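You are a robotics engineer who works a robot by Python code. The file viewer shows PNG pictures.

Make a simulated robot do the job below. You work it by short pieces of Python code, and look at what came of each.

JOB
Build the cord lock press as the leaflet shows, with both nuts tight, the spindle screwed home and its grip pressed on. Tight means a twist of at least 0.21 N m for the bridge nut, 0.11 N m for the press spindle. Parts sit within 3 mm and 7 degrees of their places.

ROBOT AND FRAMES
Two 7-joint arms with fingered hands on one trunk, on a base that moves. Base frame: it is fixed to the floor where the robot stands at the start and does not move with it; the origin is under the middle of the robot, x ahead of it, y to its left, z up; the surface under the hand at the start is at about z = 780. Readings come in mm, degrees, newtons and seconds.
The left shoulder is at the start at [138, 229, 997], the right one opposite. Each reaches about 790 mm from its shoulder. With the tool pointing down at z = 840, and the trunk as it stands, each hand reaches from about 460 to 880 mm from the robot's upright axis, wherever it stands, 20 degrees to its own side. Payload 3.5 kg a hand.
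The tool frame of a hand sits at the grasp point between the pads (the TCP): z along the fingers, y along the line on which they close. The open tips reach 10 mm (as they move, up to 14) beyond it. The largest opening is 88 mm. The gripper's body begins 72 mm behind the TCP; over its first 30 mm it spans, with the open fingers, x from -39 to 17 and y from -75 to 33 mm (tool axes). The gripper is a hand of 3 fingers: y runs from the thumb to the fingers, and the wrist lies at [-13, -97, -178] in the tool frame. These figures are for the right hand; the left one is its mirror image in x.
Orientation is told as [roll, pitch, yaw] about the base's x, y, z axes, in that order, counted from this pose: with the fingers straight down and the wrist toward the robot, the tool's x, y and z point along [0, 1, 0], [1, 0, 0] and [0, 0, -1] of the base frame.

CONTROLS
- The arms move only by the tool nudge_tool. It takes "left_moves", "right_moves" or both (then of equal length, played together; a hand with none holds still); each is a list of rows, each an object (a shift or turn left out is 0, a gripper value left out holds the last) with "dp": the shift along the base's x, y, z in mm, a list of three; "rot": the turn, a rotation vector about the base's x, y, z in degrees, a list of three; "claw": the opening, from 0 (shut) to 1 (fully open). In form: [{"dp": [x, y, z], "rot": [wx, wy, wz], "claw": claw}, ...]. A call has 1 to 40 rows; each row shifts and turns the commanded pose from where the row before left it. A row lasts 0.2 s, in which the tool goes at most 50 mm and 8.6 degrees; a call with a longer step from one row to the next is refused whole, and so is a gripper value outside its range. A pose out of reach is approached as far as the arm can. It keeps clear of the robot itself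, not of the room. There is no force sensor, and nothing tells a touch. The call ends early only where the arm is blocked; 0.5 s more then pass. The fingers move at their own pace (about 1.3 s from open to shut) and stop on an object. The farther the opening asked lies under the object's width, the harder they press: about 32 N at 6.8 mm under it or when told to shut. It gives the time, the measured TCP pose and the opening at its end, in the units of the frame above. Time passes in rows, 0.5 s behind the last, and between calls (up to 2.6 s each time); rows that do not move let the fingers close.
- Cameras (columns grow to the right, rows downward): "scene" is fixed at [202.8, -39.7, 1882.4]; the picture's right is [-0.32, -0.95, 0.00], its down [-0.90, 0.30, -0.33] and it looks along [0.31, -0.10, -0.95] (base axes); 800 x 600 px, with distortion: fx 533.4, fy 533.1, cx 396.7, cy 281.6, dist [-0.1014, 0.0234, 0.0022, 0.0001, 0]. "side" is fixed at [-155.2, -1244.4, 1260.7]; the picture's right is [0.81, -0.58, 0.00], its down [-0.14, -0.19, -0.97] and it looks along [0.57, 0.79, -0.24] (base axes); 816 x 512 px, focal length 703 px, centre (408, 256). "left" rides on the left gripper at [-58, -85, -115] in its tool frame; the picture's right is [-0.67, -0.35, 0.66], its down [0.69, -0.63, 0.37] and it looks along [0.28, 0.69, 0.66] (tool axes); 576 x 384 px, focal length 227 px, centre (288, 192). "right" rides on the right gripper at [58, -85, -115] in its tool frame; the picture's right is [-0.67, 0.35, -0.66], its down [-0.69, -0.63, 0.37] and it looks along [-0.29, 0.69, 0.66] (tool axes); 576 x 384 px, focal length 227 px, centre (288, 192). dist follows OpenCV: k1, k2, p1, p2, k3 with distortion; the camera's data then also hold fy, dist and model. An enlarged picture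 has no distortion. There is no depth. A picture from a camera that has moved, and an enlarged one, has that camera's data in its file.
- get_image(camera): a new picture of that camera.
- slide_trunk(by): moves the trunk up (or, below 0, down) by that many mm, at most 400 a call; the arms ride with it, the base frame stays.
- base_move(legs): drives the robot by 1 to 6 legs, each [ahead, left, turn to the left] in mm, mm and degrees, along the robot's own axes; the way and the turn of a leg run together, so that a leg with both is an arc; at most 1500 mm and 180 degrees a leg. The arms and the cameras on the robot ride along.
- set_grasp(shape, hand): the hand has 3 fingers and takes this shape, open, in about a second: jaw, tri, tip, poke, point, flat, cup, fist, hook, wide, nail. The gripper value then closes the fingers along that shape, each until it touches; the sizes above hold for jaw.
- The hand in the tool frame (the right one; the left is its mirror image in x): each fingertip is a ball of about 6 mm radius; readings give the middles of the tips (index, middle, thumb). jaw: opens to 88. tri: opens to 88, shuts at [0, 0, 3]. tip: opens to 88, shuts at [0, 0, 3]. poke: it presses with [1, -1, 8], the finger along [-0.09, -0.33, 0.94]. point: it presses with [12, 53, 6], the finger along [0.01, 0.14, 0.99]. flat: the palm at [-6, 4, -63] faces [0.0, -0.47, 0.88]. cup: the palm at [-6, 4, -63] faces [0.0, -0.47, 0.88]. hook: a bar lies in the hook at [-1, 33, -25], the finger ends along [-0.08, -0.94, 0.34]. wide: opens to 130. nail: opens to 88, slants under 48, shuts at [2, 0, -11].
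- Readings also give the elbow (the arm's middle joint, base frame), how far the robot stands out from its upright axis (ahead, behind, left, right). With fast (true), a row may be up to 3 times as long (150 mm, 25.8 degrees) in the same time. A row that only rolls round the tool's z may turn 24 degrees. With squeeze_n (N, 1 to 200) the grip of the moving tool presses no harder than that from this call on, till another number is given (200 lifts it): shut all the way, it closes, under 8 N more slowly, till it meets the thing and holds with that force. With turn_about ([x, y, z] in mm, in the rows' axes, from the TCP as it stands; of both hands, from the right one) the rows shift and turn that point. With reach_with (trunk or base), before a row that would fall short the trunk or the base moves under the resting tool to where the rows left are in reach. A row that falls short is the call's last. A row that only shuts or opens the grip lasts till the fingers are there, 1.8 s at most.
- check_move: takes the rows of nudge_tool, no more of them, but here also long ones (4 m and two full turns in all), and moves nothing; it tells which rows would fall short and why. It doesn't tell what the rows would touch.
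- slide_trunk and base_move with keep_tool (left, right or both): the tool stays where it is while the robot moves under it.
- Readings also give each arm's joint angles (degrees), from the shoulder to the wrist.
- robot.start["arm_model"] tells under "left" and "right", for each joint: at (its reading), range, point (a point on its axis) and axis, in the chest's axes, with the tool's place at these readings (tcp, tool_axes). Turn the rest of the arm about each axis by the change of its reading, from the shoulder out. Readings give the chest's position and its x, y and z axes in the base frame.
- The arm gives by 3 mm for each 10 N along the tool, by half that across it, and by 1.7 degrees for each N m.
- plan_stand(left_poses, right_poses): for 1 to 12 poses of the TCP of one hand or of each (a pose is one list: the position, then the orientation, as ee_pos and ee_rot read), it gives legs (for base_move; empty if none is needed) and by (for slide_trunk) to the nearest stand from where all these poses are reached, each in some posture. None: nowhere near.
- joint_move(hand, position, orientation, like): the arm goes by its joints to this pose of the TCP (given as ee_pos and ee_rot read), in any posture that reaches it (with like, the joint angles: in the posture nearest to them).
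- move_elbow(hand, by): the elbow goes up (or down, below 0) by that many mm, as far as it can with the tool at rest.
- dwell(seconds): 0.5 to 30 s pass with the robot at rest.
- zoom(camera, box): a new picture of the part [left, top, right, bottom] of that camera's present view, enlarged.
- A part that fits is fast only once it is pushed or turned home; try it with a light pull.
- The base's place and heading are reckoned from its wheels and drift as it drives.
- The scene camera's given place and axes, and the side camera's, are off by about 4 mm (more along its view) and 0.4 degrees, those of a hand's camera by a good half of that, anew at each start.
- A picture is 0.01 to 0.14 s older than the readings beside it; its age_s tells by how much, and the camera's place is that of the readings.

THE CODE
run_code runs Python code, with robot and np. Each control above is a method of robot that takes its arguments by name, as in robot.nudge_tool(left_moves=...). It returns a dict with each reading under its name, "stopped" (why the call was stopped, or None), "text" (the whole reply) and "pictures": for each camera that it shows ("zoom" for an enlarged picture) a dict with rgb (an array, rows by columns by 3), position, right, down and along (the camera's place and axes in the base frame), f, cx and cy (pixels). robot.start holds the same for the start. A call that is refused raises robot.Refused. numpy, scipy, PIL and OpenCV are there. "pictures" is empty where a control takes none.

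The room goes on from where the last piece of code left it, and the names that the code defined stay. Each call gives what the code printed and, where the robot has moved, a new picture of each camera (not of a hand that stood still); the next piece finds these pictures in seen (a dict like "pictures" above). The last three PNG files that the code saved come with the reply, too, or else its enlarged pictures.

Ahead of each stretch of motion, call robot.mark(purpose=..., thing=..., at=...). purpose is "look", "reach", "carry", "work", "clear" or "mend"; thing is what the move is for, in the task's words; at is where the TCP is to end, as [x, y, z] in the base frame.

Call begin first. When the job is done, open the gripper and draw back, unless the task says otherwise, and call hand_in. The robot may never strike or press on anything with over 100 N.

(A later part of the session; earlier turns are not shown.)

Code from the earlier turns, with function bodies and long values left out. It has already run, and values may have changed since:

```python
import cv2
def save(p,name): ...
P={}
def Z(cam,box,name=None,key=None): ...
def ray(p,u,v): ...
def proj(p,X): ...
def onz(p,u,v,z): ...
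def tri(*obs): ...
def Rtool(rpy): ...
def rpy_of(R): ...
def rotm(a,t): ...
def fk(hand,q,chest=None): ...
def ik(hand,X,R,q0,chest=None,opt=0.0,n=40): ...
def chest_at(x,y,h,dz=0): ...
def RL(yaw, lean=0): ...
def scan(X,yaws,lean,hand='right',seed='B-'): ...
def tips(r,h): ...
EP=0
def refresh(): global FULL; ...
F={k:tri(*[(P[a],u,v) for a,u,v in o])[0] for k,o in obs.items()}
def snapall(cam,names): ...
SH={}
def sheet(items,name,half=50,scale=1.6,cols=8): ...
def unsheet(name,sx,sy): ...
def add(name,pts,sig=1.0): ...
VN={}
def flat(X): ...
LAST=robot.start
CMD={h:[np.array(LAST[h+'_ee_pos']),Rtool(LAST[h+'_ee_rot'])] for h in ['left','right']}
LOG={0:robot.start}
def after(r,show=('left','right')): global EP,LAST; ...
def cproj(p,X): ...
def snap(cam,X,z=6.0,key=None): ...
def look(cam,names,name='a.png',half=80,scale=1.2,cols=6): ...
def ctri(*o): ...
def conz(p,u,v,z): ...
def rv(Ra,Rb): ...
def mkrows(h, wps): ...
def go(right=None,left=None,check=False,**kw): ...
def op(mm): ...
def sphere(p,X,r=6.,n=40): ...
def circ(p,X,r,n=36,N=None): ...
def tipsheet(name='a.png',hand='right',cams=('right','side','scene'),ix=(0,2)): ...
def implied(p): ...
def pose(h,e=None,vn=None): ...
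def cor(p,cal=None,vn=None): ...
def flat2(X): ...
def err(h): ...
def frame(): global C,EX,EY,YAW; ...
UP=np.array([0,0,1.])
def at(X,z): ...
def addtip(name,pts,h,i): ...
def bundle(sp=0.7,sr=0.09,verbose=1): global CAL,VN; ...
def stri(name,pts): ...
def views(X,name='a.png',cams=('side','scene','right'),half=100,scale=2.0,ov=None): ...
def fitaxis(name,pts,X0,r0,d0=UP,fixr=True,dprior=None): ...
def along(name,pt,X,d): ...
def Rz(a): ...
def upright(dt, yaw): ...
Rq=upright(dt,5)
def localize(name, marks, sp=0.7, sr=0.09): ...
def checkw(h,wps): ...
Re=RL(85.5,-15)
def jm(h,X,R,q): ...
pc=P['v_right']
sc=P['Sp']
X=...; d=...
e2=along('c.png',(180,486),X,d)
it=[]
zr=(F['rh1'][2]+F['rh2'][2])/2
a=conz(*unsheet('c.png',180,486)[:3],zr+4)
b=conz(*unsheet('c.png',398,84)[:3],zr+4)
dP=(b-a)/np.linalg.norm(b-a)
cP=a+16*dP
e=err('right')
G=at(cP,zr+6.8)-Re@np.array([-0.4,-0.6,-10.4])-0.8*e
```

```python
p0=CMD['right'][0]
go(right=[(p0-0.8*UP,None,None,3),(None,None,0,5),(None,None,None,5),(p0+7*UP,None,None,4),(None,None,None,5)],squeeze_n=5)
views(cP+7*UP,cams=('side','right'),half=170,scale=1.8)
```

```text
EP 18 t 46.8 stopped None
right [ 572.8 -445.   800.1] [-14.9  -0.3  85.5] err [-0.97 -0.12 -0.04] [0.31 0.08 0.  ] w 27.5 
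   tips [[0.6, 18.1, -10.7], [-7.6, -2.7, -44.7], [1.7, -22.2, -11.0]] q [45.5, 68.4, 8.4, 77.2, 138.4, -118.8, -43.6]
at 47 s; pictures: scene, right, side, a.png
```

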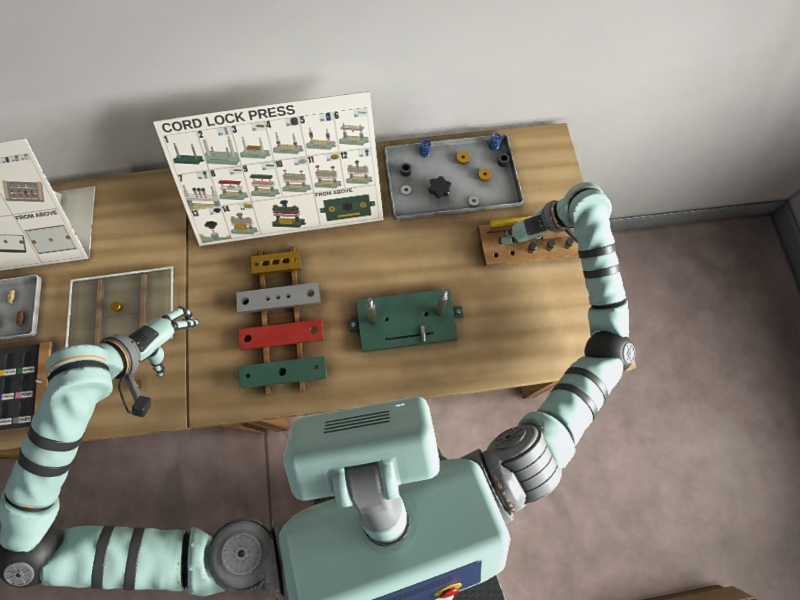

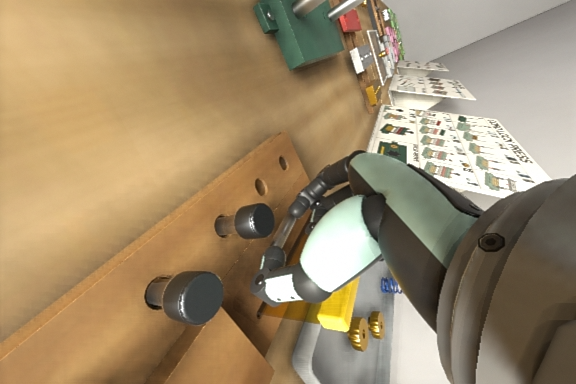

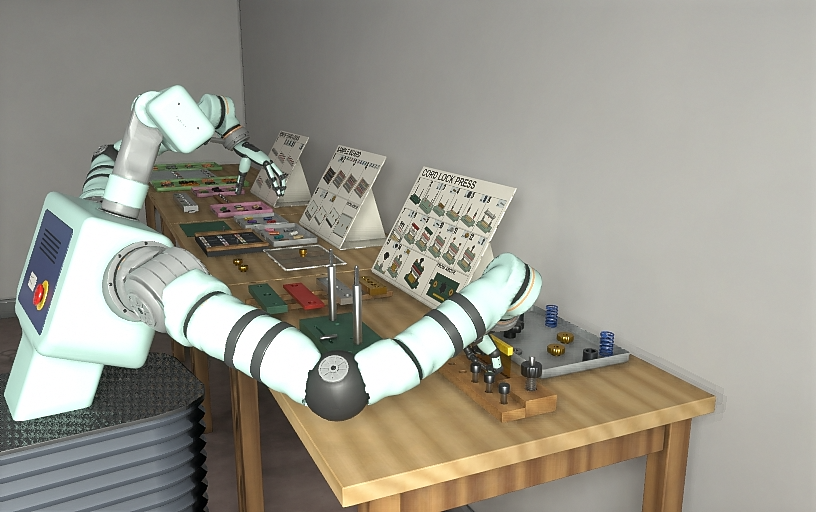

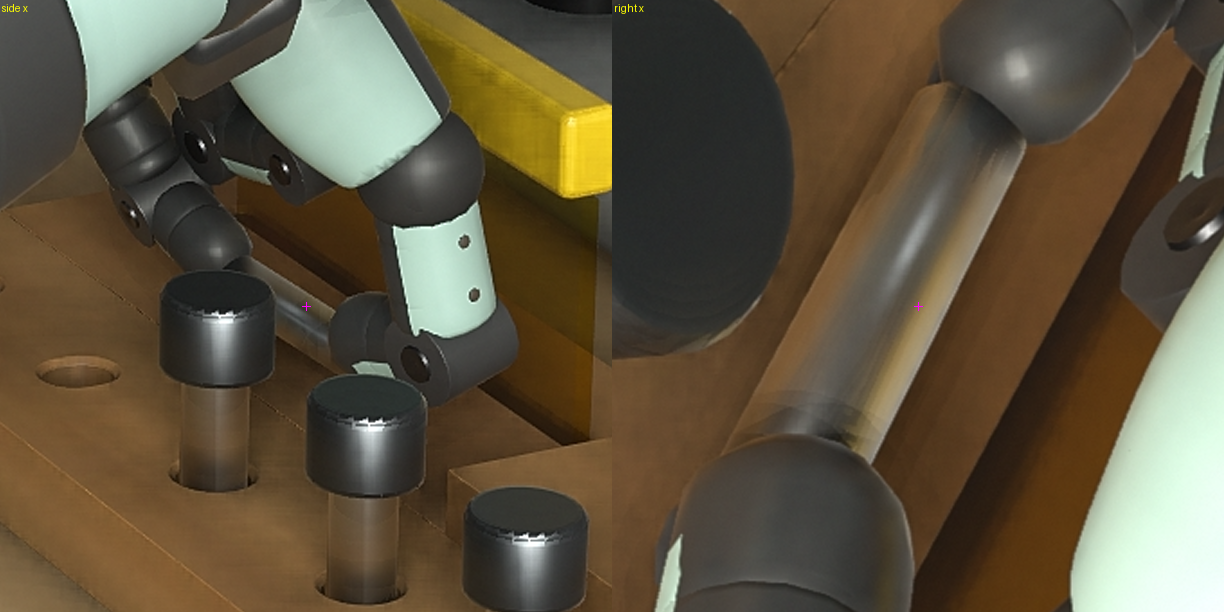

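```python
X,d=fitaxis('a.png',[(738,425),(912,98),(878,455),(1024,150),(252,259),(335,303),(278,338),(325,365)],cP+7*UP,3.97,d0=[0.08,1,0],dprior=3)
Xp,R=pose('right');ct=R.T@(X-Xp);dtl=R.T@d;ct=ct+dtl*(-2.0-ct[1]);print(ct,dtl)
M=(F['rh1']+F['rh2'])/2;S1=at(M-15.3*EX,zr+4);print(S1)
def via(X,R): return (np.array(X)-R@ct,R)
Rs=RL(-11.3,-5)
path=[via(cP+[-4,22,11],RL(84,-15))+(None,12),via([556,-398,813],RL(72,-14))+(None,14,6),via([541,-388,813],RL(30,-10))+(None,14,7),via([535,-398,811],Rs)+(None,14,7),via(S1+4*UP,Rs)+(None,4),(None,None,None,4)]
if go(right=path,check=True):
    go(right=path);print(LAST['right_elbow'])
    views(S1,cams=('side','right','scene'),half=130,scale=1.6,ov=lambda p:[cproj(p,np.linspace(S1+4*UP-16*EX,S1+4*UP+16*EX,9))])
```

```text
axis [ 568.939 -445.389  807.049] [ 0.103  0.995 -0.007] tilt 90.4 r 4.12 res [-0.13 -0.15 -0.22 -0.13  0.01  0.41  0.19  0.16]
[ 1.931 -1.999 -7.725] [-0.021  1.     0.018]
[ 532.801 -403.558  800.927]
22 rows: every row is in reach
EP 19 t 51.5 stopped None
right [ 534.4 -405.6  798. ] [ -5.1   0.  -11.3] err [0.15 0.9  0.6 ] [-0.1   0.02 -0.  ] w 26.9 
   tips [[1.6, 17.8, -11.6], [-7.6, -2.7, -44.7], [1.1, -22.0, -10.9]] q [25.9, 79.8, 7.0, 120.8, 85.2, -98.7, 75.1]
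[199.4, -530.4, 908.0]
at 51 s; pictures: scene, right, side, a.png
```

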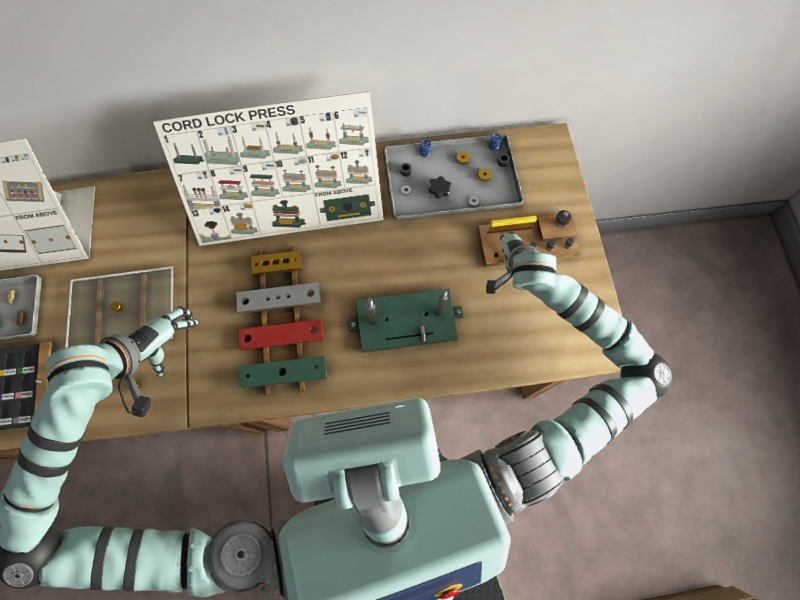

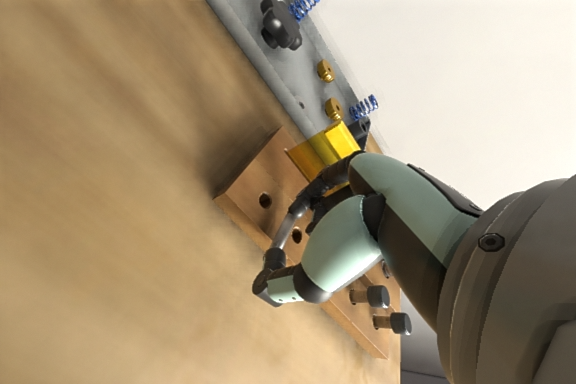

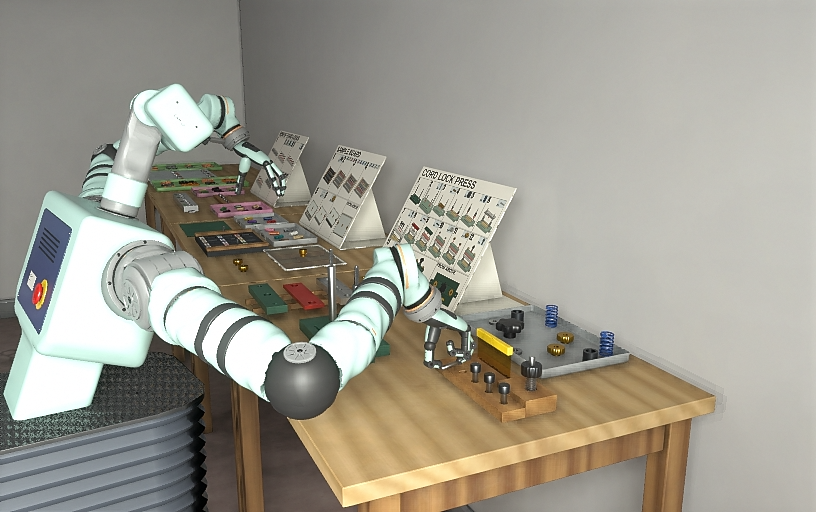

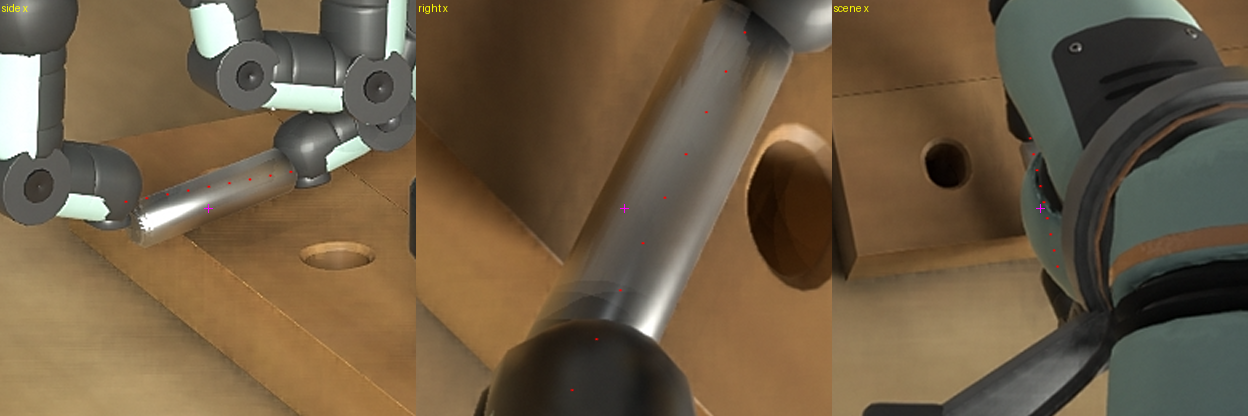

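```python
p0=CMD['right'][0]
go(right=[(p0-4.2*UP-1.0*EX,None,None,2.1),(None,None,None,4),(None,None,op(44),4),(None,None,None,4)])
views(S1,cams=('side','right'),half=150,scale=2,ov=lambda p:[cproj(p,np.linspace(S1-16*EX,S1+16*EX,9))])
```

```text
EP 20 t 53.6 stopped None
right [ 533.5 -407.   794.9] [ -5.2   0.1 -11.3] err [ 0.23 -0.7   1.7 ] [-0.18  0.14  0.  ] w 42.9 
   tips [[-0.4, 28.5, -10.9], [-7.7, -3.7, -39.5], [-0.7, -28.1, -10.5]] q [25.6, 79.4, 6.8, 120.9, 84.5, -98.4, 75.1]
at 54 s; pictures: scene, right, side, a.png
```

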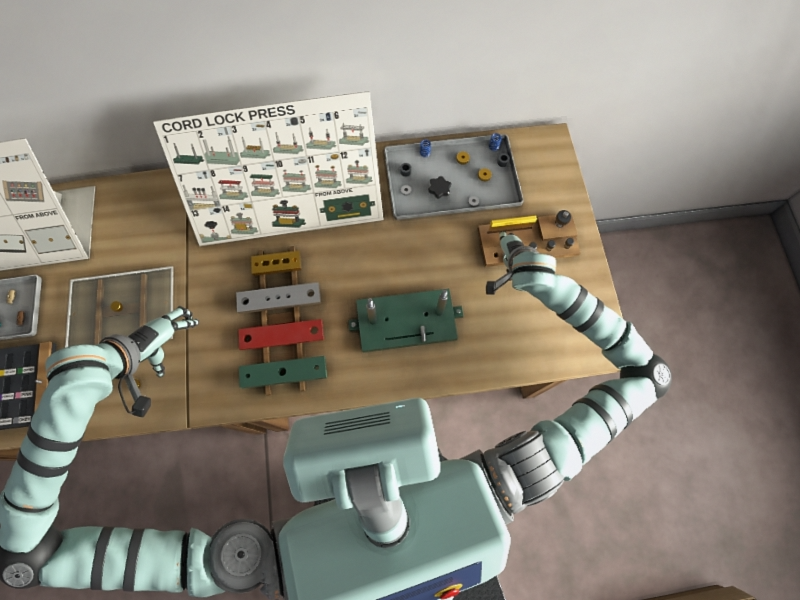

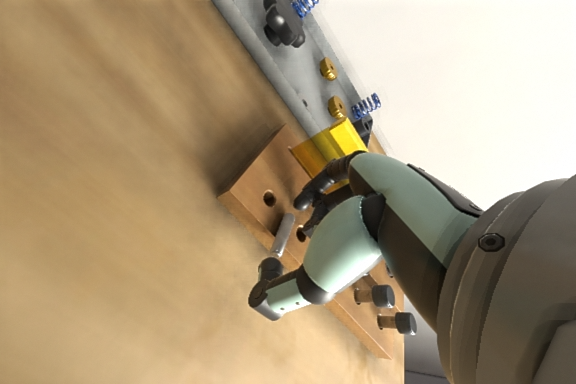

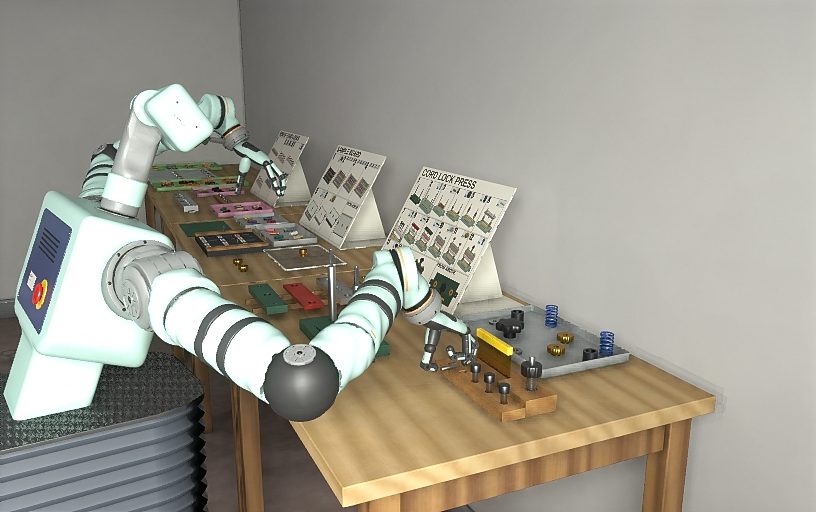

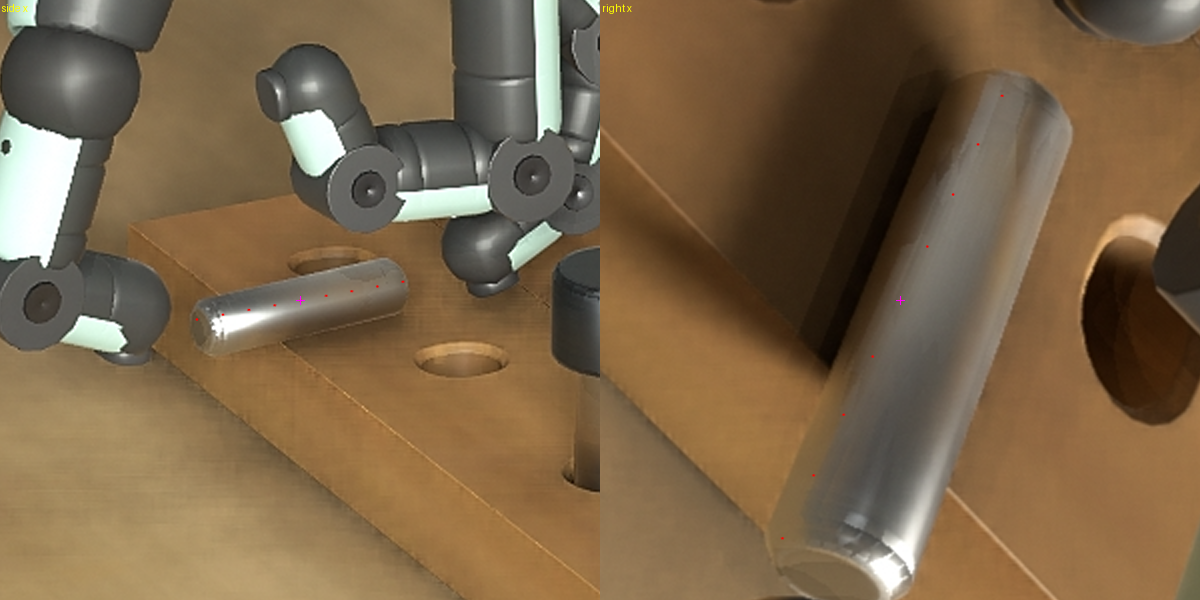

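```python
X,d=fitaxis('a.png',[(215,295),(380,258),(222,354),(398,313),(775,505),(940,95),(917,565),(1070,140)],S1,3.97,d0=EX,dprior=1)
eN=along('a.png',(202,329),X,d);d[2]=0;dP=d/np.linalg.norm(d);yP=np.degrees(np.arctan2(dP[1],dP[0]));print(eN,yP,'overhang',(F['rFL']-eN)@EX)
Rg=RL(yP+90,-60)
Gc=at(eN+6.3*dP,zr+4.5);G=Gc-Rg@np.array([0,1.5,2.6]);print(G,Rg[:,2])
p0=CMD['right'][0]
checkw('right',[(p0+40*UP,None),(G-60*Rg[:,2]+10*UP,Rg),(G,Rg),(G+50*UP,Rg),(np.array([500,-300,975.]),RL(20,0)),(np.array([490,-135,970.]),RL(0,22)),(np.array([488,-115,815.]),RL(0,22))])
for X_,R_ in [(G-60*Rg[:,2]+10*UP,Rg),(G,Rg),(np.array([488,-115,815.]),RL(0,22))]:
    q,e,mg,el=ik('right',X_,R_,LAST['right_joint angles'],None,opt=5);print(q.round(),e,mg,el)
```

```text
axis [ 532.389 -405.625  801.11 ] [ 0.994 -0.108 -0.001] tilt 90.1 r 3.97 res [ 0.01 -0.04  0.01 -0.04 -0.01  0.04 -0.    0.04]
[ 515.362 -403.778  801.13 ] -6.189181405333753 overhang 12.549033503122757
[ 519.225 -405.706  802.727] [ 0.861 -0.093 -0.5  ]
every row is in reach
[-16.  62.  46. 127. 120. -53. -87.] 1.083466404882422e-08 16.604853829305256 [  35.152 -513.648  867.14 ]
[-10.  71.  30. 117. 120. -40. -99.] 3.972801104533085e-08 26.613520079865523 [  78.387 -528.781  886.171]
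[  60.   60.  -28.  140.   84. -106.  116.] 6.477425668008149e-08 4.285681211925322 [ 325.343 -448.564  860.548]
at 54 s; pictures: scene, side
```

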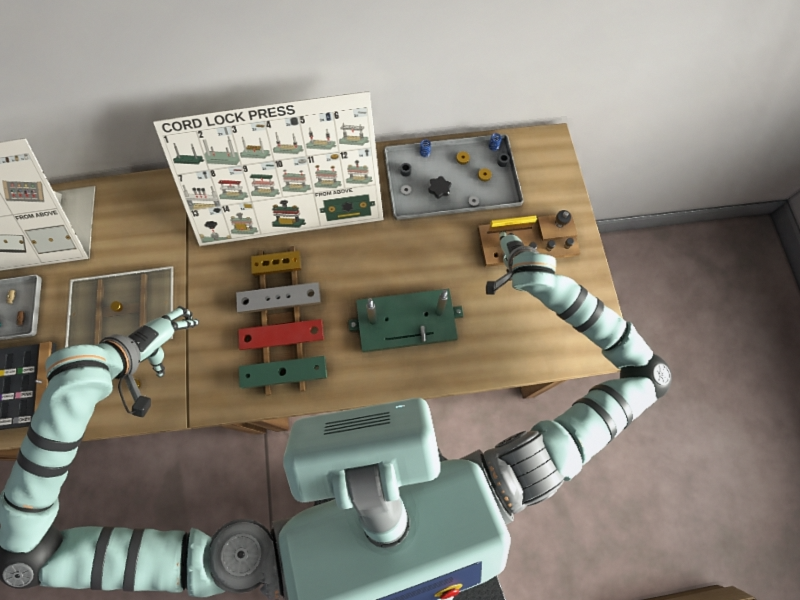

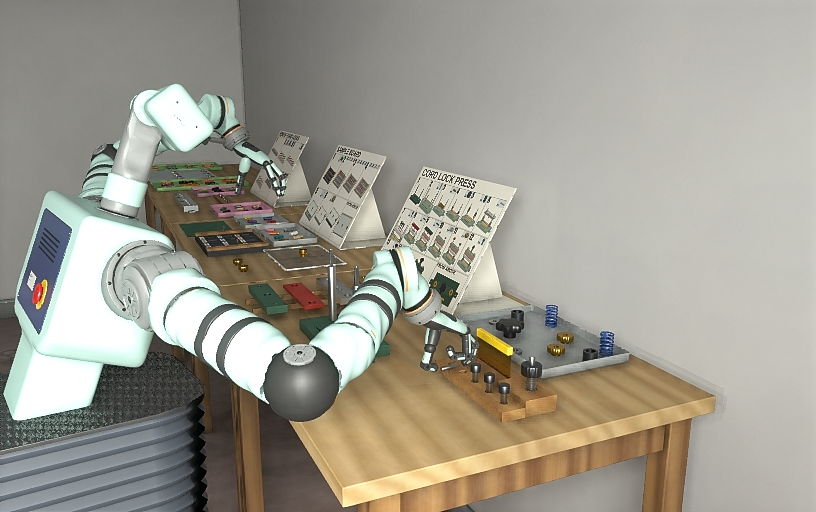

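```python
p0=CMD['right'][0]
go(right=[(p0+12*UP,None,None,8),(p0+45*UP-15*EX,RL(5,-12),None,18)])
r=robot.set_grasp(shape='tri',hand='right');after(r,[])
r=robot.move_elbow(hand='right',by=110);after(r,['right']);print(r['right_elbow'])
checkw('right',[(G-50*Rg[:,2]+15*UP,Rg),(G,Rg),(G+50*UP,Rg),(np.array([500,-300,975.]),RL(20,0)),(np.array([490,-135,970.]),RL(0,22)),(np.array([488,-115,815.]),RL(0,22))])
```

```text
EP 21 t 55.1 stopped None
right [ 517.8 -403.1  838.8] [-12.1   0.2   5.2] err [-0.76  0.27  0.6 ] [-0.12  0.19  0.2 ] w 43.0 
   tips [[-0.4, 28.5, -10.9], [-7.7, -3.7, -39.5], [-0.7, -28.1, -10.5]] q [22.6, 82.6, 17.2, 123.5, 93.9, -99.1, 57.2]
EP 22 t 56.0 stopped None
EP 23 t 57.4 stopped None
right [ 518.3 -403.2  838.3] [-12.    0.2   5. ] err [-0.26  0.17  0.1 ] [-0.02  0.2  -0.  ] w 81.9 
   tips [[7.5, 49.5, 2.7], [-6.5, 50.1, 3.1], [0.3, -50.0, 0.9]] q [2.2, 101.5, 23.4, 121.8, 90.7, -73.8, 56.1]
[169.1, -531.8, 1021.6]
every row is in reach
at 58 s; pictures: scene, right, side
```

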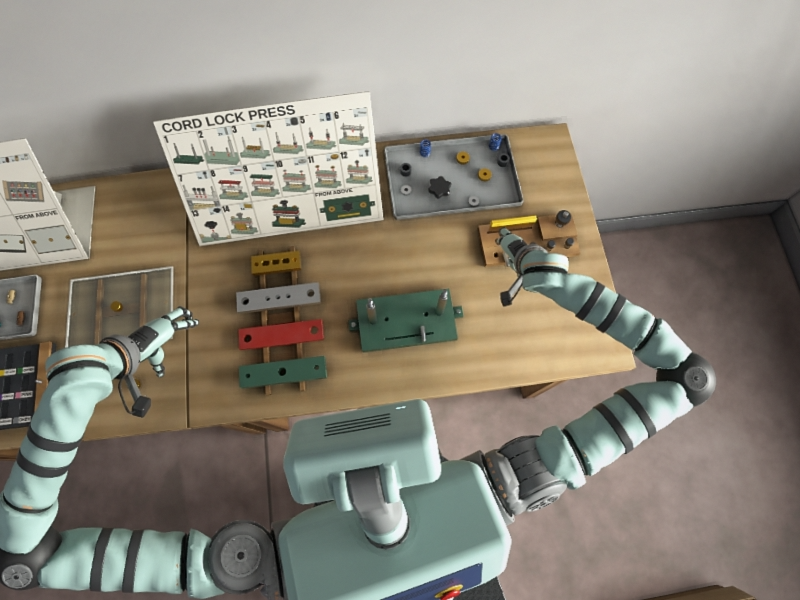

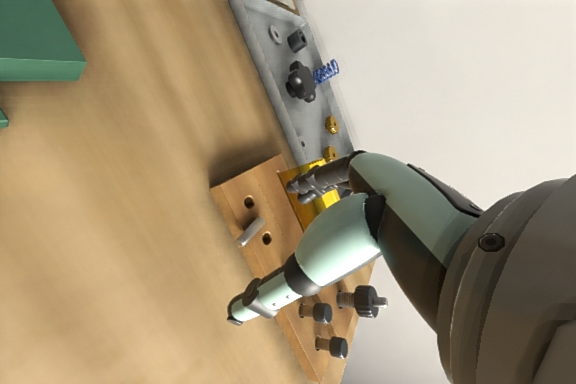

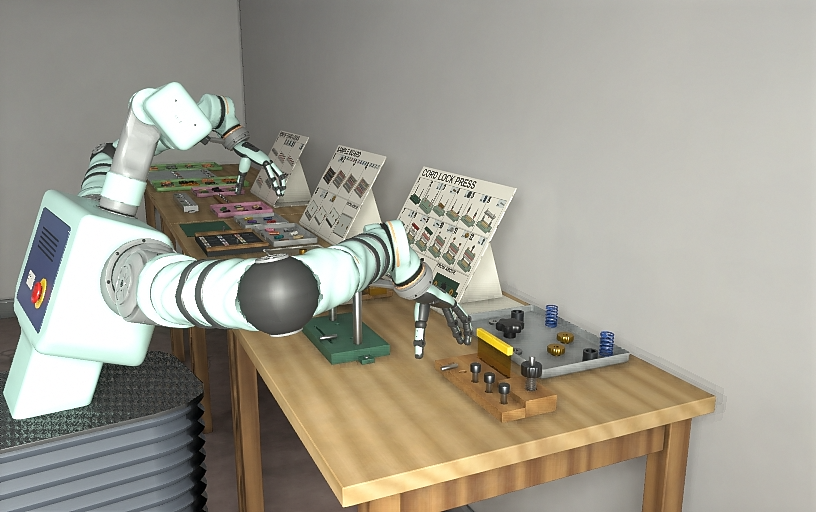

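```python
A1=G-16*dP+3*UP
path=[(A1-14*dP+16*UP,RL(yP+80,-52),op(28),20),(A1,Rg,None,6,3),(None,None,None,4)]
if go(right=path,check=True):
    go(right=path);print(LAST['right_elbow'])
    tp=tips(LAST,'right')
    views(eN,cams=('side','right','scene'),half=130,scale=1.6,ov=lambda p:[cproj(p,np.linspace(eN,eN+32*dP,9))]+[sphere(p,t) for t in tp])
```

```text
16 rows: every row is in reach
EP 24 t 63.6 stopped None
right [ 502.7 -402.9  806.4] [-60.1  -0.2  83.8] err [-0.62  1.08  0.67] [ 0.19 -0.12 -0.01] w 26.6 
   tips [[7.4, 19.7, 3.2], [-7.2, 20.0, 3.4], [-1.1, -20.9, 2.8]] q [-5.6, 58.9, 35.5, 121.7, 114.5, -55.2, -88.6]
[67.3, -506.6, 830.1]
at 64 s; pictures: scene, right, side, a.png
```

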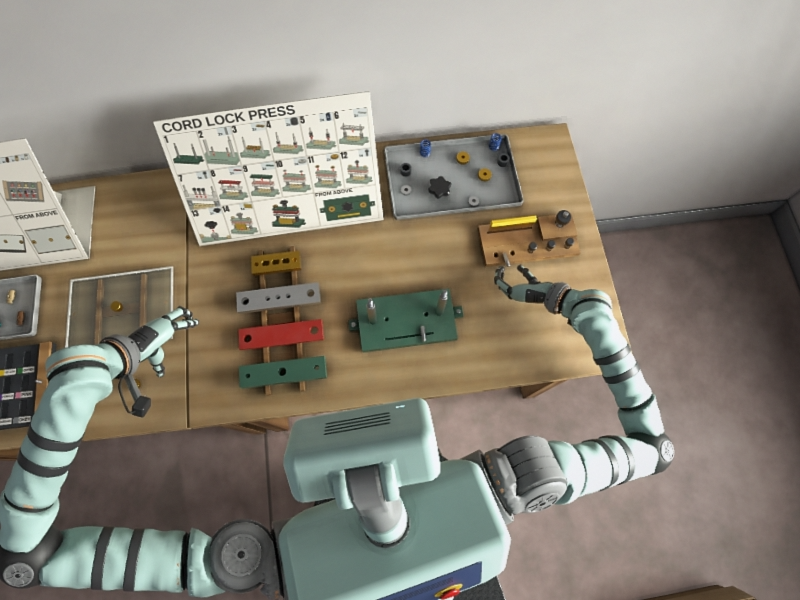

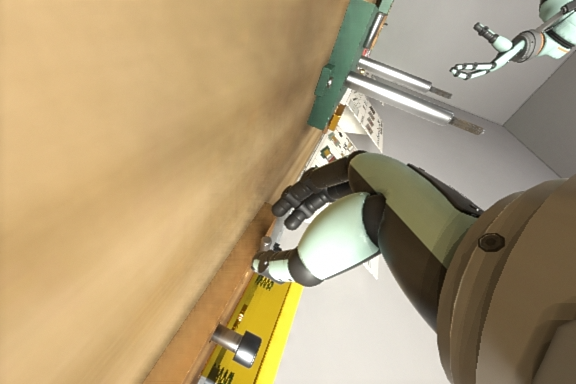

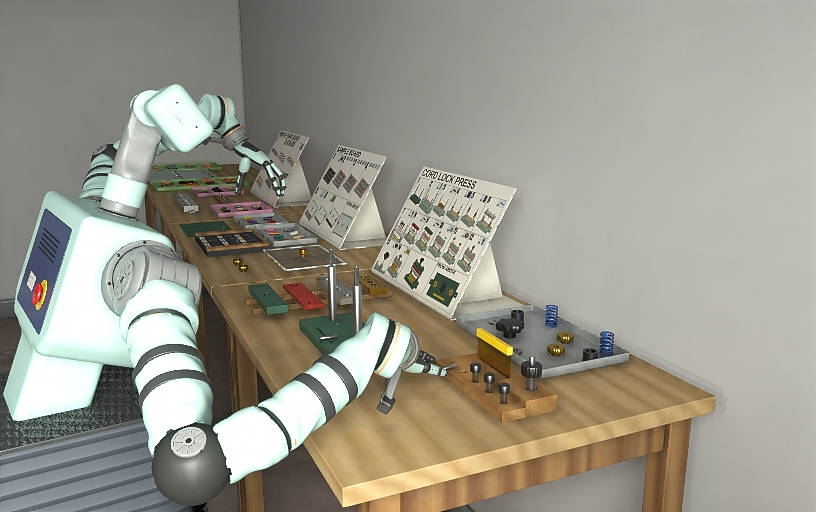

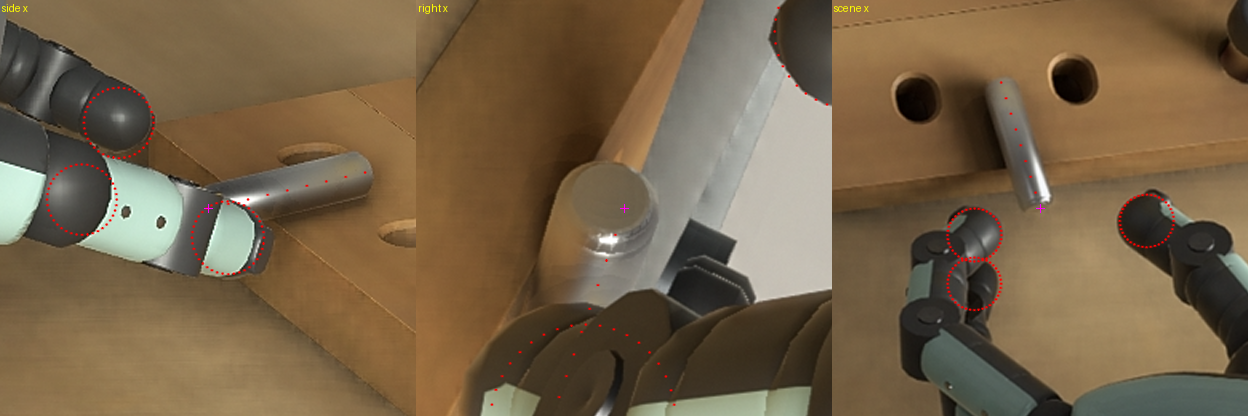

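```python
def chest(e=None):
    L=LOG[EP if e is None else e];return (np.array(L['chest position']),np.array(L['chest axes']))
def simarm(h,q,wps,start,ch=None,verbose=True,W=None):
    p,R=start;q=np.array(q,float);ch=ch or chest();out=[]
    x0,r0,_,_=fk(h,q,ch);bias=x0-p
    for w in wps:
        X=p if w[0] is None else np.array(w[0],float);R2=R if w[1] is None else w[1];a=rv(R,R2)
        n=max(1,int(max(np.linalg.norm(X-p)/15,np.linalg.norm(a)/3)));lo=1e9
        for s in np.linspace(0,1,n+1)[1:]:
            q,e,mg,el=ik(h,p+(X-p)*s+bias,cv2.Rodrigues(np.radians(a*s))[0]@R,q,ch,n=6);lo=min(lo,el[2])
        p,R=X,R2;out.append((q,el))
        if verbose: print(X.round(),q.round(),f'e{e:.0f} m{mg:.0f}',el.round(),round(lo))
    return out
def st(e,h='right'): return np.array(LOG[e][h+'_ee_pos']),Rtool(LOG[e][h+'_ee_rot'])
simarm('right',LOG[23]['right_joint angles'],path,st(23));print(LOG[24]['right_joint angles'],LOG[24]['right_elbow'])
simarm('right',LOG[18]['right_joint angles'],[st(19)],st(18));print(LOG[19]['right_joint angles'],LOG[19]['right_elbow'])
simarm('right',LOG[9]['right_joint angles'],[(np.array([525,-330,962.]),RL(15,-17)),(np.array([480,-175,975.]),Rq),st(10)],st(9));print(LOG[10]['right_joint angles'],LOG[10]['right_elbow'])
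print('plan');CW=[(G,Rg),(G+60*UP,Rg),(np.array([520,-340,960.]),RL(40,-15)),(np.array([505,-230,985.]),RL(10,12)),(np.array([490,-135,970.]),RL(0,22)),(np.array([488,-115,825.]),RL(0,22))]
simarm('right',LAST['right_joint angles'],CW,st(24));
```

```text
[ 489. -402.  822.] [-10.  64.  39. 128. 102. -55. -62.] e0 m16 [  63. -519.  864.] 864
[ 503. -404.  806.] [ -4.  57.  35. 121. 114. -57. -88.] e0 m23 [  68. -502.  824.] 824
[ 503. -404.  806.] [ -4.  57.  35. 121. 114. -57. -88.] e0 m23 [  68. -502.  824.] 824
[-5.6, 58.9, 35.5, 121.7, 114.5, -55.2, -88.6] [67.3, -506.6, 830.1]
[ 534. -406.  798.] [ 27.  81.   6. 121.  86. -98.  76.] e0 m23 [ 198. -529.  917.] 860
[25.9, 79.8, 7.0, 120.8, 85.2, -98.7, 75.1] [199.4, -530.4, 908.0]
[ 525. -330.  962.] [-26. 116.  71. 116. 111. -86.  53.] e0 m28 [ 203. -500. 1091.] 1053
[ 480. -175.  975.] [-17. 143.  72. 118. 129. -99.  91.] e0 m4 [ 267. -402. 1171.] 1098
[ 471. -196.  836.] [-33. 142.  64. 132. 100. -84. 103.] e0 m5 [ 295. -416. 1131.] 1131
[-33.1, 141.7, 64.2, 132.6, 99.6, -84.6, 103.6] [293.7, -415.4, 1133.0]
plan
[ 519. -406.  803.] [ -2.  60.  32. 118. 114. -55. -89.] e0 m26 [  82. -509.  833.] 833
[ 519. -406.  863.] [ -3.  67.  40. 120. 119. -57. -81.] e0 m24 [  91. -525.  869.] 842
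[ 520. -340.  960.] [-14. 110.  58. 112. 125. -75.  13.] e0 m32 [ 180. -516. 1069.] 881
[ 505. -230.  985.] [-11. 120.  59. 116. 128. -71.  65.] e0 m27 [ 207. -488. 1112.] 1073
[ 490. -135.  970.] [-10. 131.  58. 125. 115. -59.  96.] e0 m16 [ 230. -451. 1149.] 1117
[ 488. -115.  825.] [-30. 141.  52. 134.  68. -45. 128.] e0 m6 [ 289. -421. 1132.] 1132
at 64 s; pictures: none, as the robot has not moved
```

```python
eN=at(eN+0.8*dP,zr+4)
localize('a.png',[(609,200,eN)])
e=err('right');print(e)
Gc=at(eN+6.0*dP,zr+4.3);G=Gc-Rg@np.array([0,0.3,3.0])-0.8*e
go(right=[(G-4*dP,None,op(24),6),(G,None,None,2.5),(None,None,None,4),(None,None,0,4),(None,None,None,4)],squeeze_n=3)
tp=tips(LAST,'right')
views(eN+8*dP,cams=('side','right','scene'),half=100,scale=2.1,ov=lambda p:[cproj(p,np.linspace(eN,eN+32*dP,9))])
```

```text
loc ('right', 24) [ 0.26 -0.38  1.08 -0.   -0.   -0.  ] [0.2 0.3]
[-0.354  0.705  1.752]
EP 25 t 66.5 stopped None
right [ 518.9 -404.1  802.2] [-60.1   0.1  83.8] err [-0.89  0.99  0.87] [-0.11 -0.09 -0.01] w 0.3 
   tips [[7.8, 1.6, 4.2], [-7.5, 2.6, 3.5], [0.3, -12.3, 3.3]] q [-2.3, 60.1, 32.4, 119.0, 113.5, -54.5, -88.8]
at 67 s; pictures: scene, right, side, a.png
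```

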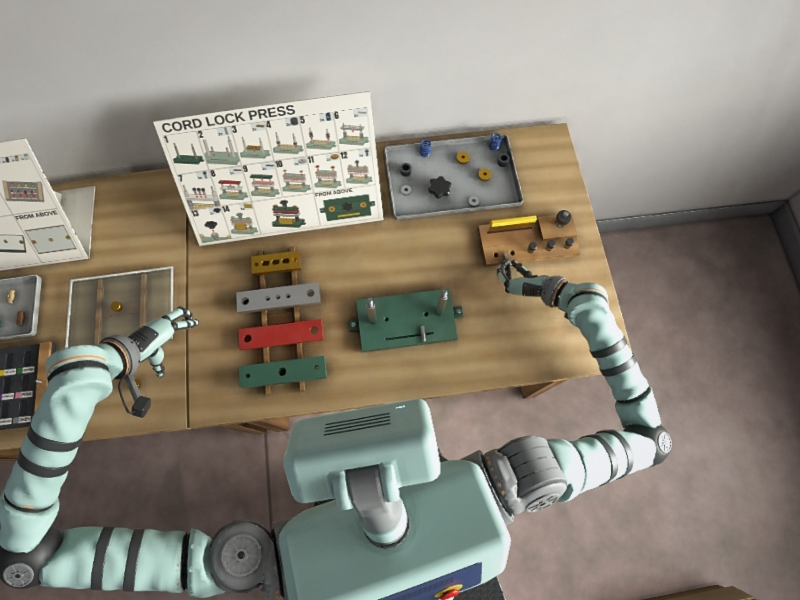

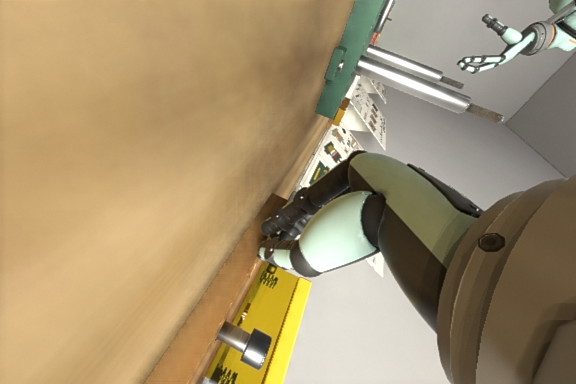

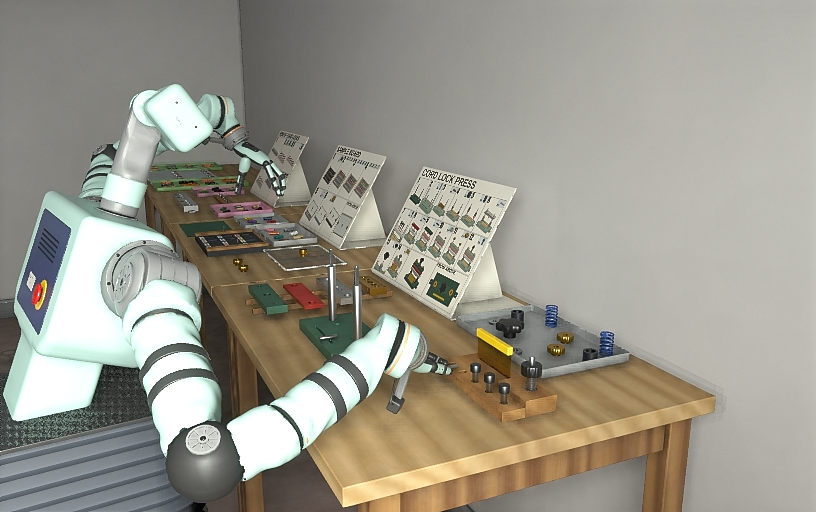

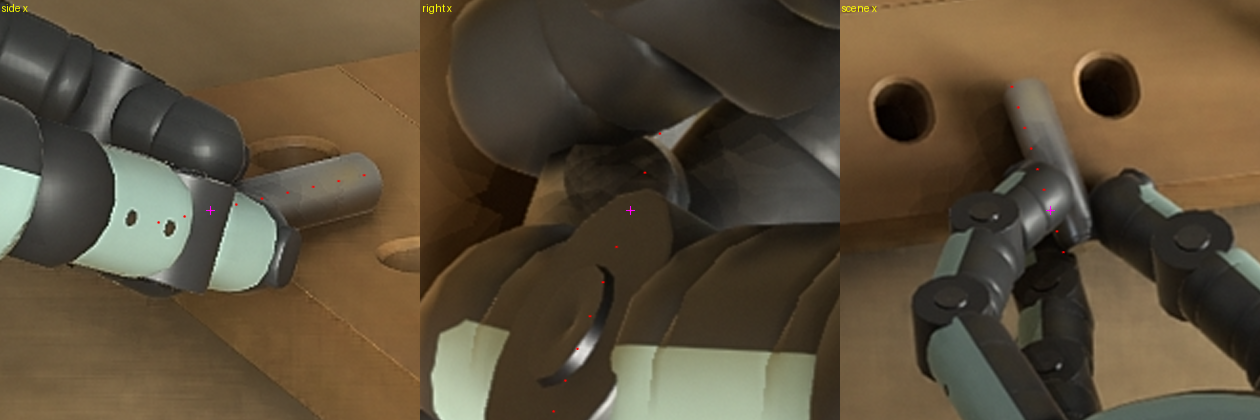

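```python
X,d=fitaxis('a.png',[(255,178),(350,153),(305,227),(372,210),(1010,125),(1043,95),(1088,210)],eN+12*dP,3.97,d0=dP,dprior=3)
eF=along('a.png',(1022,84),X,d);eF2=along('a.png',(372,178),X,d);en=along('a.png',(1073,238),X,d);print(eF,eF2,en)
Xp,R=pose('right');tp=tips(LAST,'right');e0=(eF+eF2)/2-32*d
for t in tp: print('along',((t-e0)@d).round(1),((t-en)@d).round(1),'radial',(t-e0-((t-e0)@d)*d).round(1))
print('overhang',(F['rFL']-e0)@EX)
```

```text
axis [ 527.846 -407.384  800.729] [ 0.999 -0.052 -0.006] tilt 90.3 r 3.82 res [ 0.03  0.14  0.06  0.1  -0.24 -0.23 -0.01]
[ 547.937 -408.439  800.608] [ 548.455 -408.466  800.605] [ 518.082 -406.871  800.788]
along 2.4 0.6 radial [ 0.2  4.4 -7.4]
along 9.4 7.5 radial [0.3 5.  6.2]
along 4.5 2.7 radial [-0.5 -9.6 -0.5]
overhang 11.10118463685914
at 67 s; pictures: none, as the robot has not moved
```

```python
dP=at(d,0)/np.linalg.norm(d[:2]);p0=CMD['right'][0]
go(right=[(p0-2.2*dP,None,None,1.1),(None,None,None,4),(None,None,op(18),4),(None,None,None,4)])
tp=tips(LAST,'right')
views(eN+8*dP,cams=('side','right','scene'),half=100,scale=2.1,ov=lambda p:[cproj(p,np.linspace(e0,e0+32*dP,9))])
```

```text
EP 26 t 68.4 stopped None
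right [ 517.7 -403.9  801.6] [-60.1   0.1  83.9] err [0.11 1.08 0.27] [-0.11 -0.09  0.09] w 19.8 
   tips [[7.2, 15.3, 2.7], [-7.0, 15.2, 3.2], [0.2, -17.1, 2.4]] q [-2.5, 59.9, 32.6, 119.3, 113.6, -54.5, -88.9]
at 68 s; pictures: scene, right, side, a.png
```

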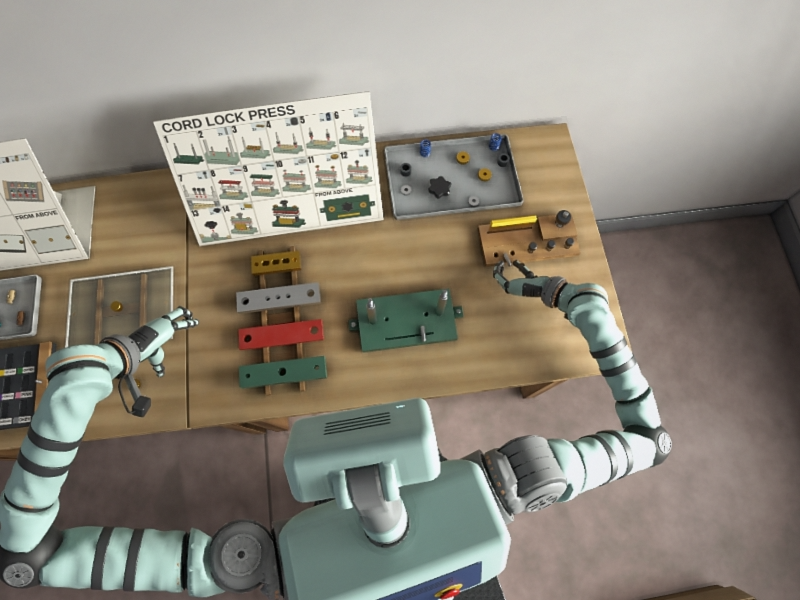

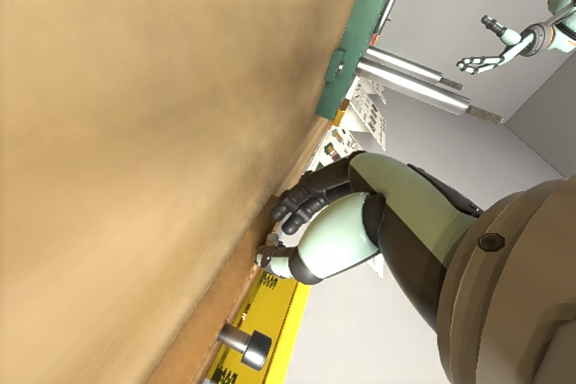

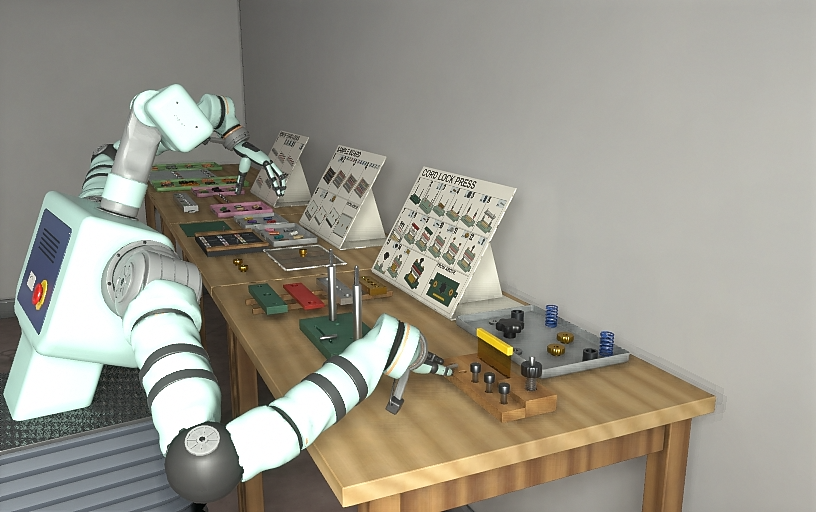

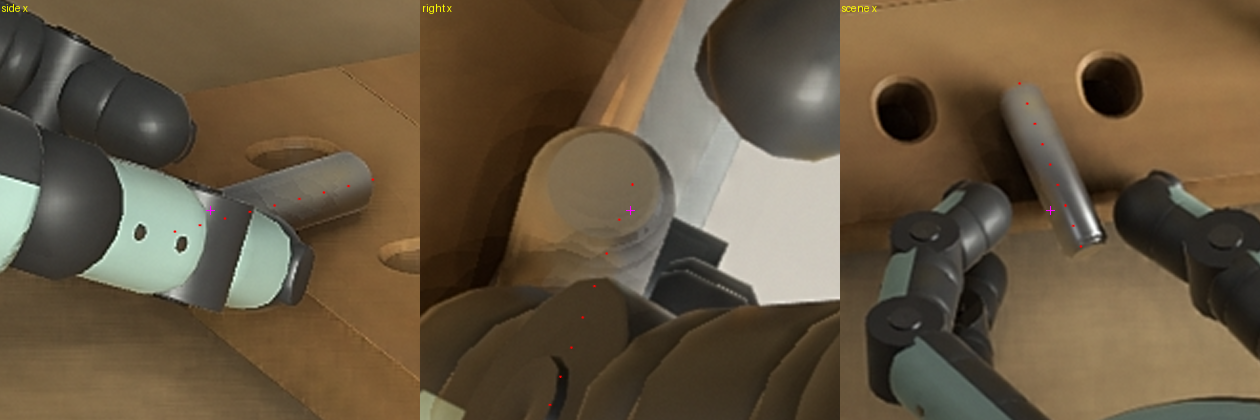

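```python
en,r_=stri('a.png',[(602,180),(1086,246)]);print(en,r_)
ef=conz(*unsheet('a.png',1019,88)[:3],zr+4);en2=conz(*unsheet('a.png',1086,246)[:3],zr+4);print(ef,en2,np.linalg.norm(ef-en2))
dP=(ef-en2)/np.linalg.norm(ef-en2);en=(ef+en2)/2-16*dP;print(en,'overhang',(F['rFL']-en)@EX,np.degrees(np.arctan2(dP[1],dP[0])))
localize('a.png',[(602,180,en)])
e=err('right');print(e)
Gc=at(en+7.3*dP,zr+4.6);G=Gc-Rg@np.array([0,-2.5,3.0])-e;print(G-CMD['right'][0])
```

```text
[ 516.165 -407.76   799.457] [0.4, 0.4]
[ 547.346 -408.001  800.927] [ 515.957 -407.635  800.927] 31.391068032353747
[ 515.653 -407.632  800.927] overhang 11.50983821576949 -0.6669808774108937
loc ('right', 26) [ 0.09  0.02  1.55 -0.    0.    0.  ] [0.4 0.2]
[0.195 1.099 1.82 ]
[ 2.851 -1.072 -0.119]
at 68 s; pictures: none, as the robot has not moved
```

```python
G=CMD['right'][0]+[2.5,-1.2,0.5]
go(right=[(G,None,None,1.5),(None,None,None,4),(None,None,0,4),(None,None,None,4)],squeeze_n=3)
tp=tips(LAST,'right')
views(eN+8*dP,cams=('side','right','scene'),half=100,scale=2.1,ov=lambda p:[cproj(p,np.linspace(en,en+32*dP,9))])
for t in tp: print('along',((t-en)@dP).round(1),'radial',(t-en-((t-en)@dP)*dP).round(1))
```

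```text
EP 27 t 70.4 stopped None
right [ 519.9 -406.6  802. ] [-60.1   0.1  83.8] err [-0.19 -0.42  0.17] [-0.11 -0.09 -0.01] w 3.0 
   tips [[6.8, 5.2, 2.7], [-5.9, 3.6, 2.7], [0.5, -9.5, 2.2]] q [-2.2, 60.1, 32.4, 118.7, 113.8, -54.7, -89.1]
along 3.7 radial [ 0.1  6.3 -6.2]
along 9.8 radial [0.  4.2 4.8]
along 5.0 radial [-0.1 -8.5 -0.4]
at 70 s; pictures: scene, right, side, a.png
```

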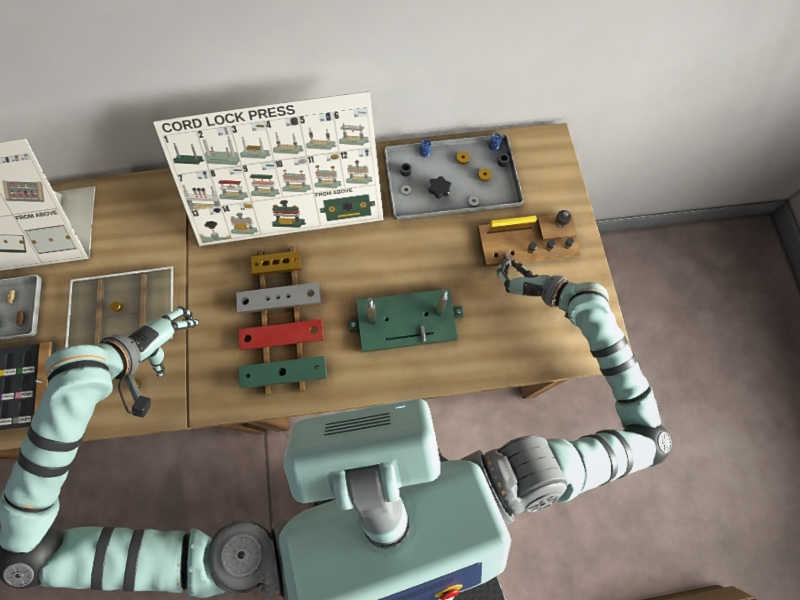

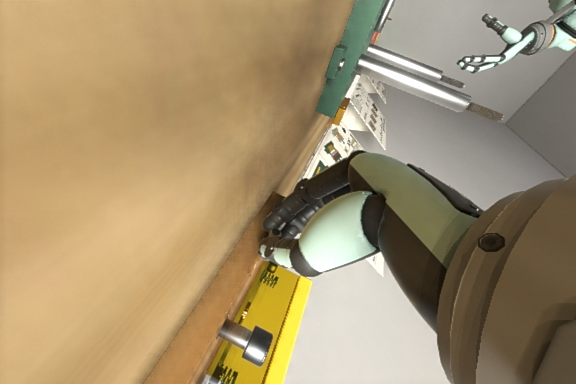

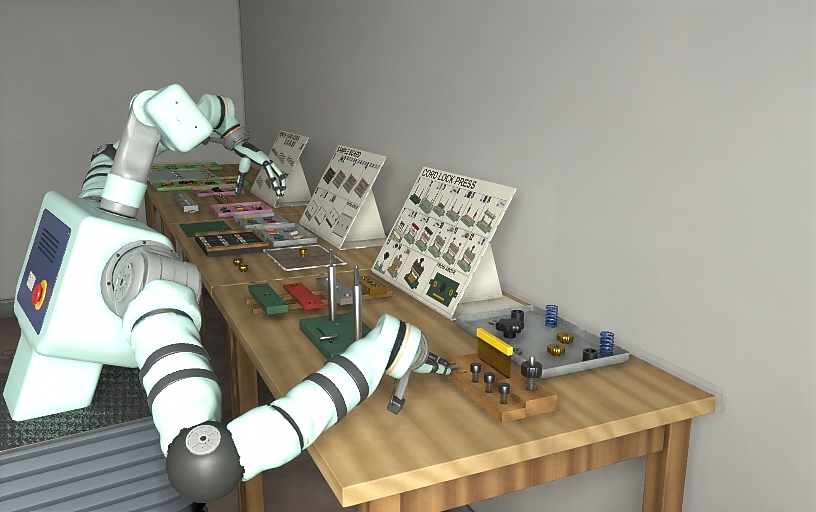

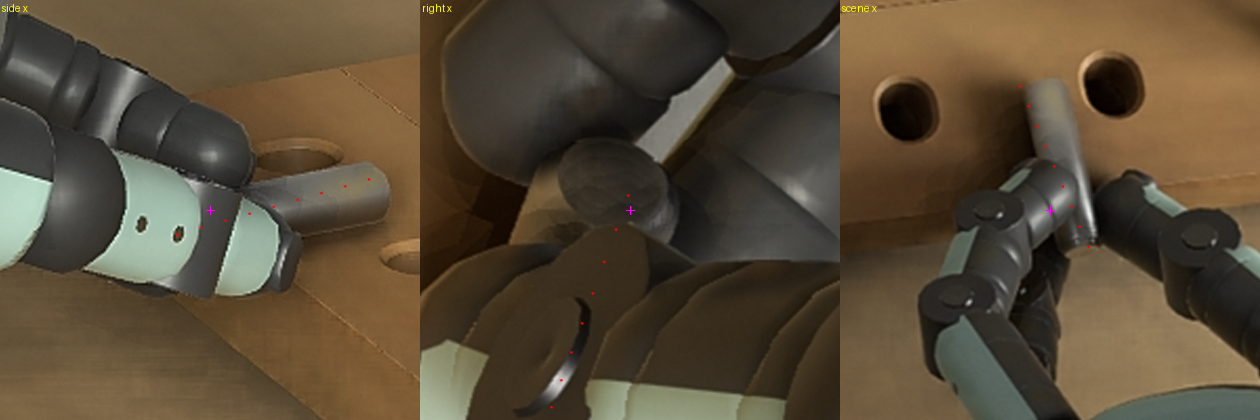

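```python
p0=CMD['right'][0]
go(right=[(p0+6*UP,None,None,3),(p0+18*UP+10*EX,None,None,6),(None,None,None,4)])
tp=tips(LAST,'right')
views(np.mean(tp,0)+6*dP,cams=('side','right','scene'),half=100,scale=2.1)
```

```text
EP 28 t 71.8 stopped None
right [ 531.  -408.   820.9] [-60.1   0.1  83.9] err [1.1  0.13 1.07] [-0.11 -0.09  0.09] w 0.6 
   tips [[8.3, 5.1, 3.1], [-6.4, 4.2, 4.0], [1.2, -10.0, 3.2]] q [-0.4, 63.2, 33.0, 117.3, 115.3, -55.2, -87.0]
at 72 s; pictures: scene, right, side, a.png
```

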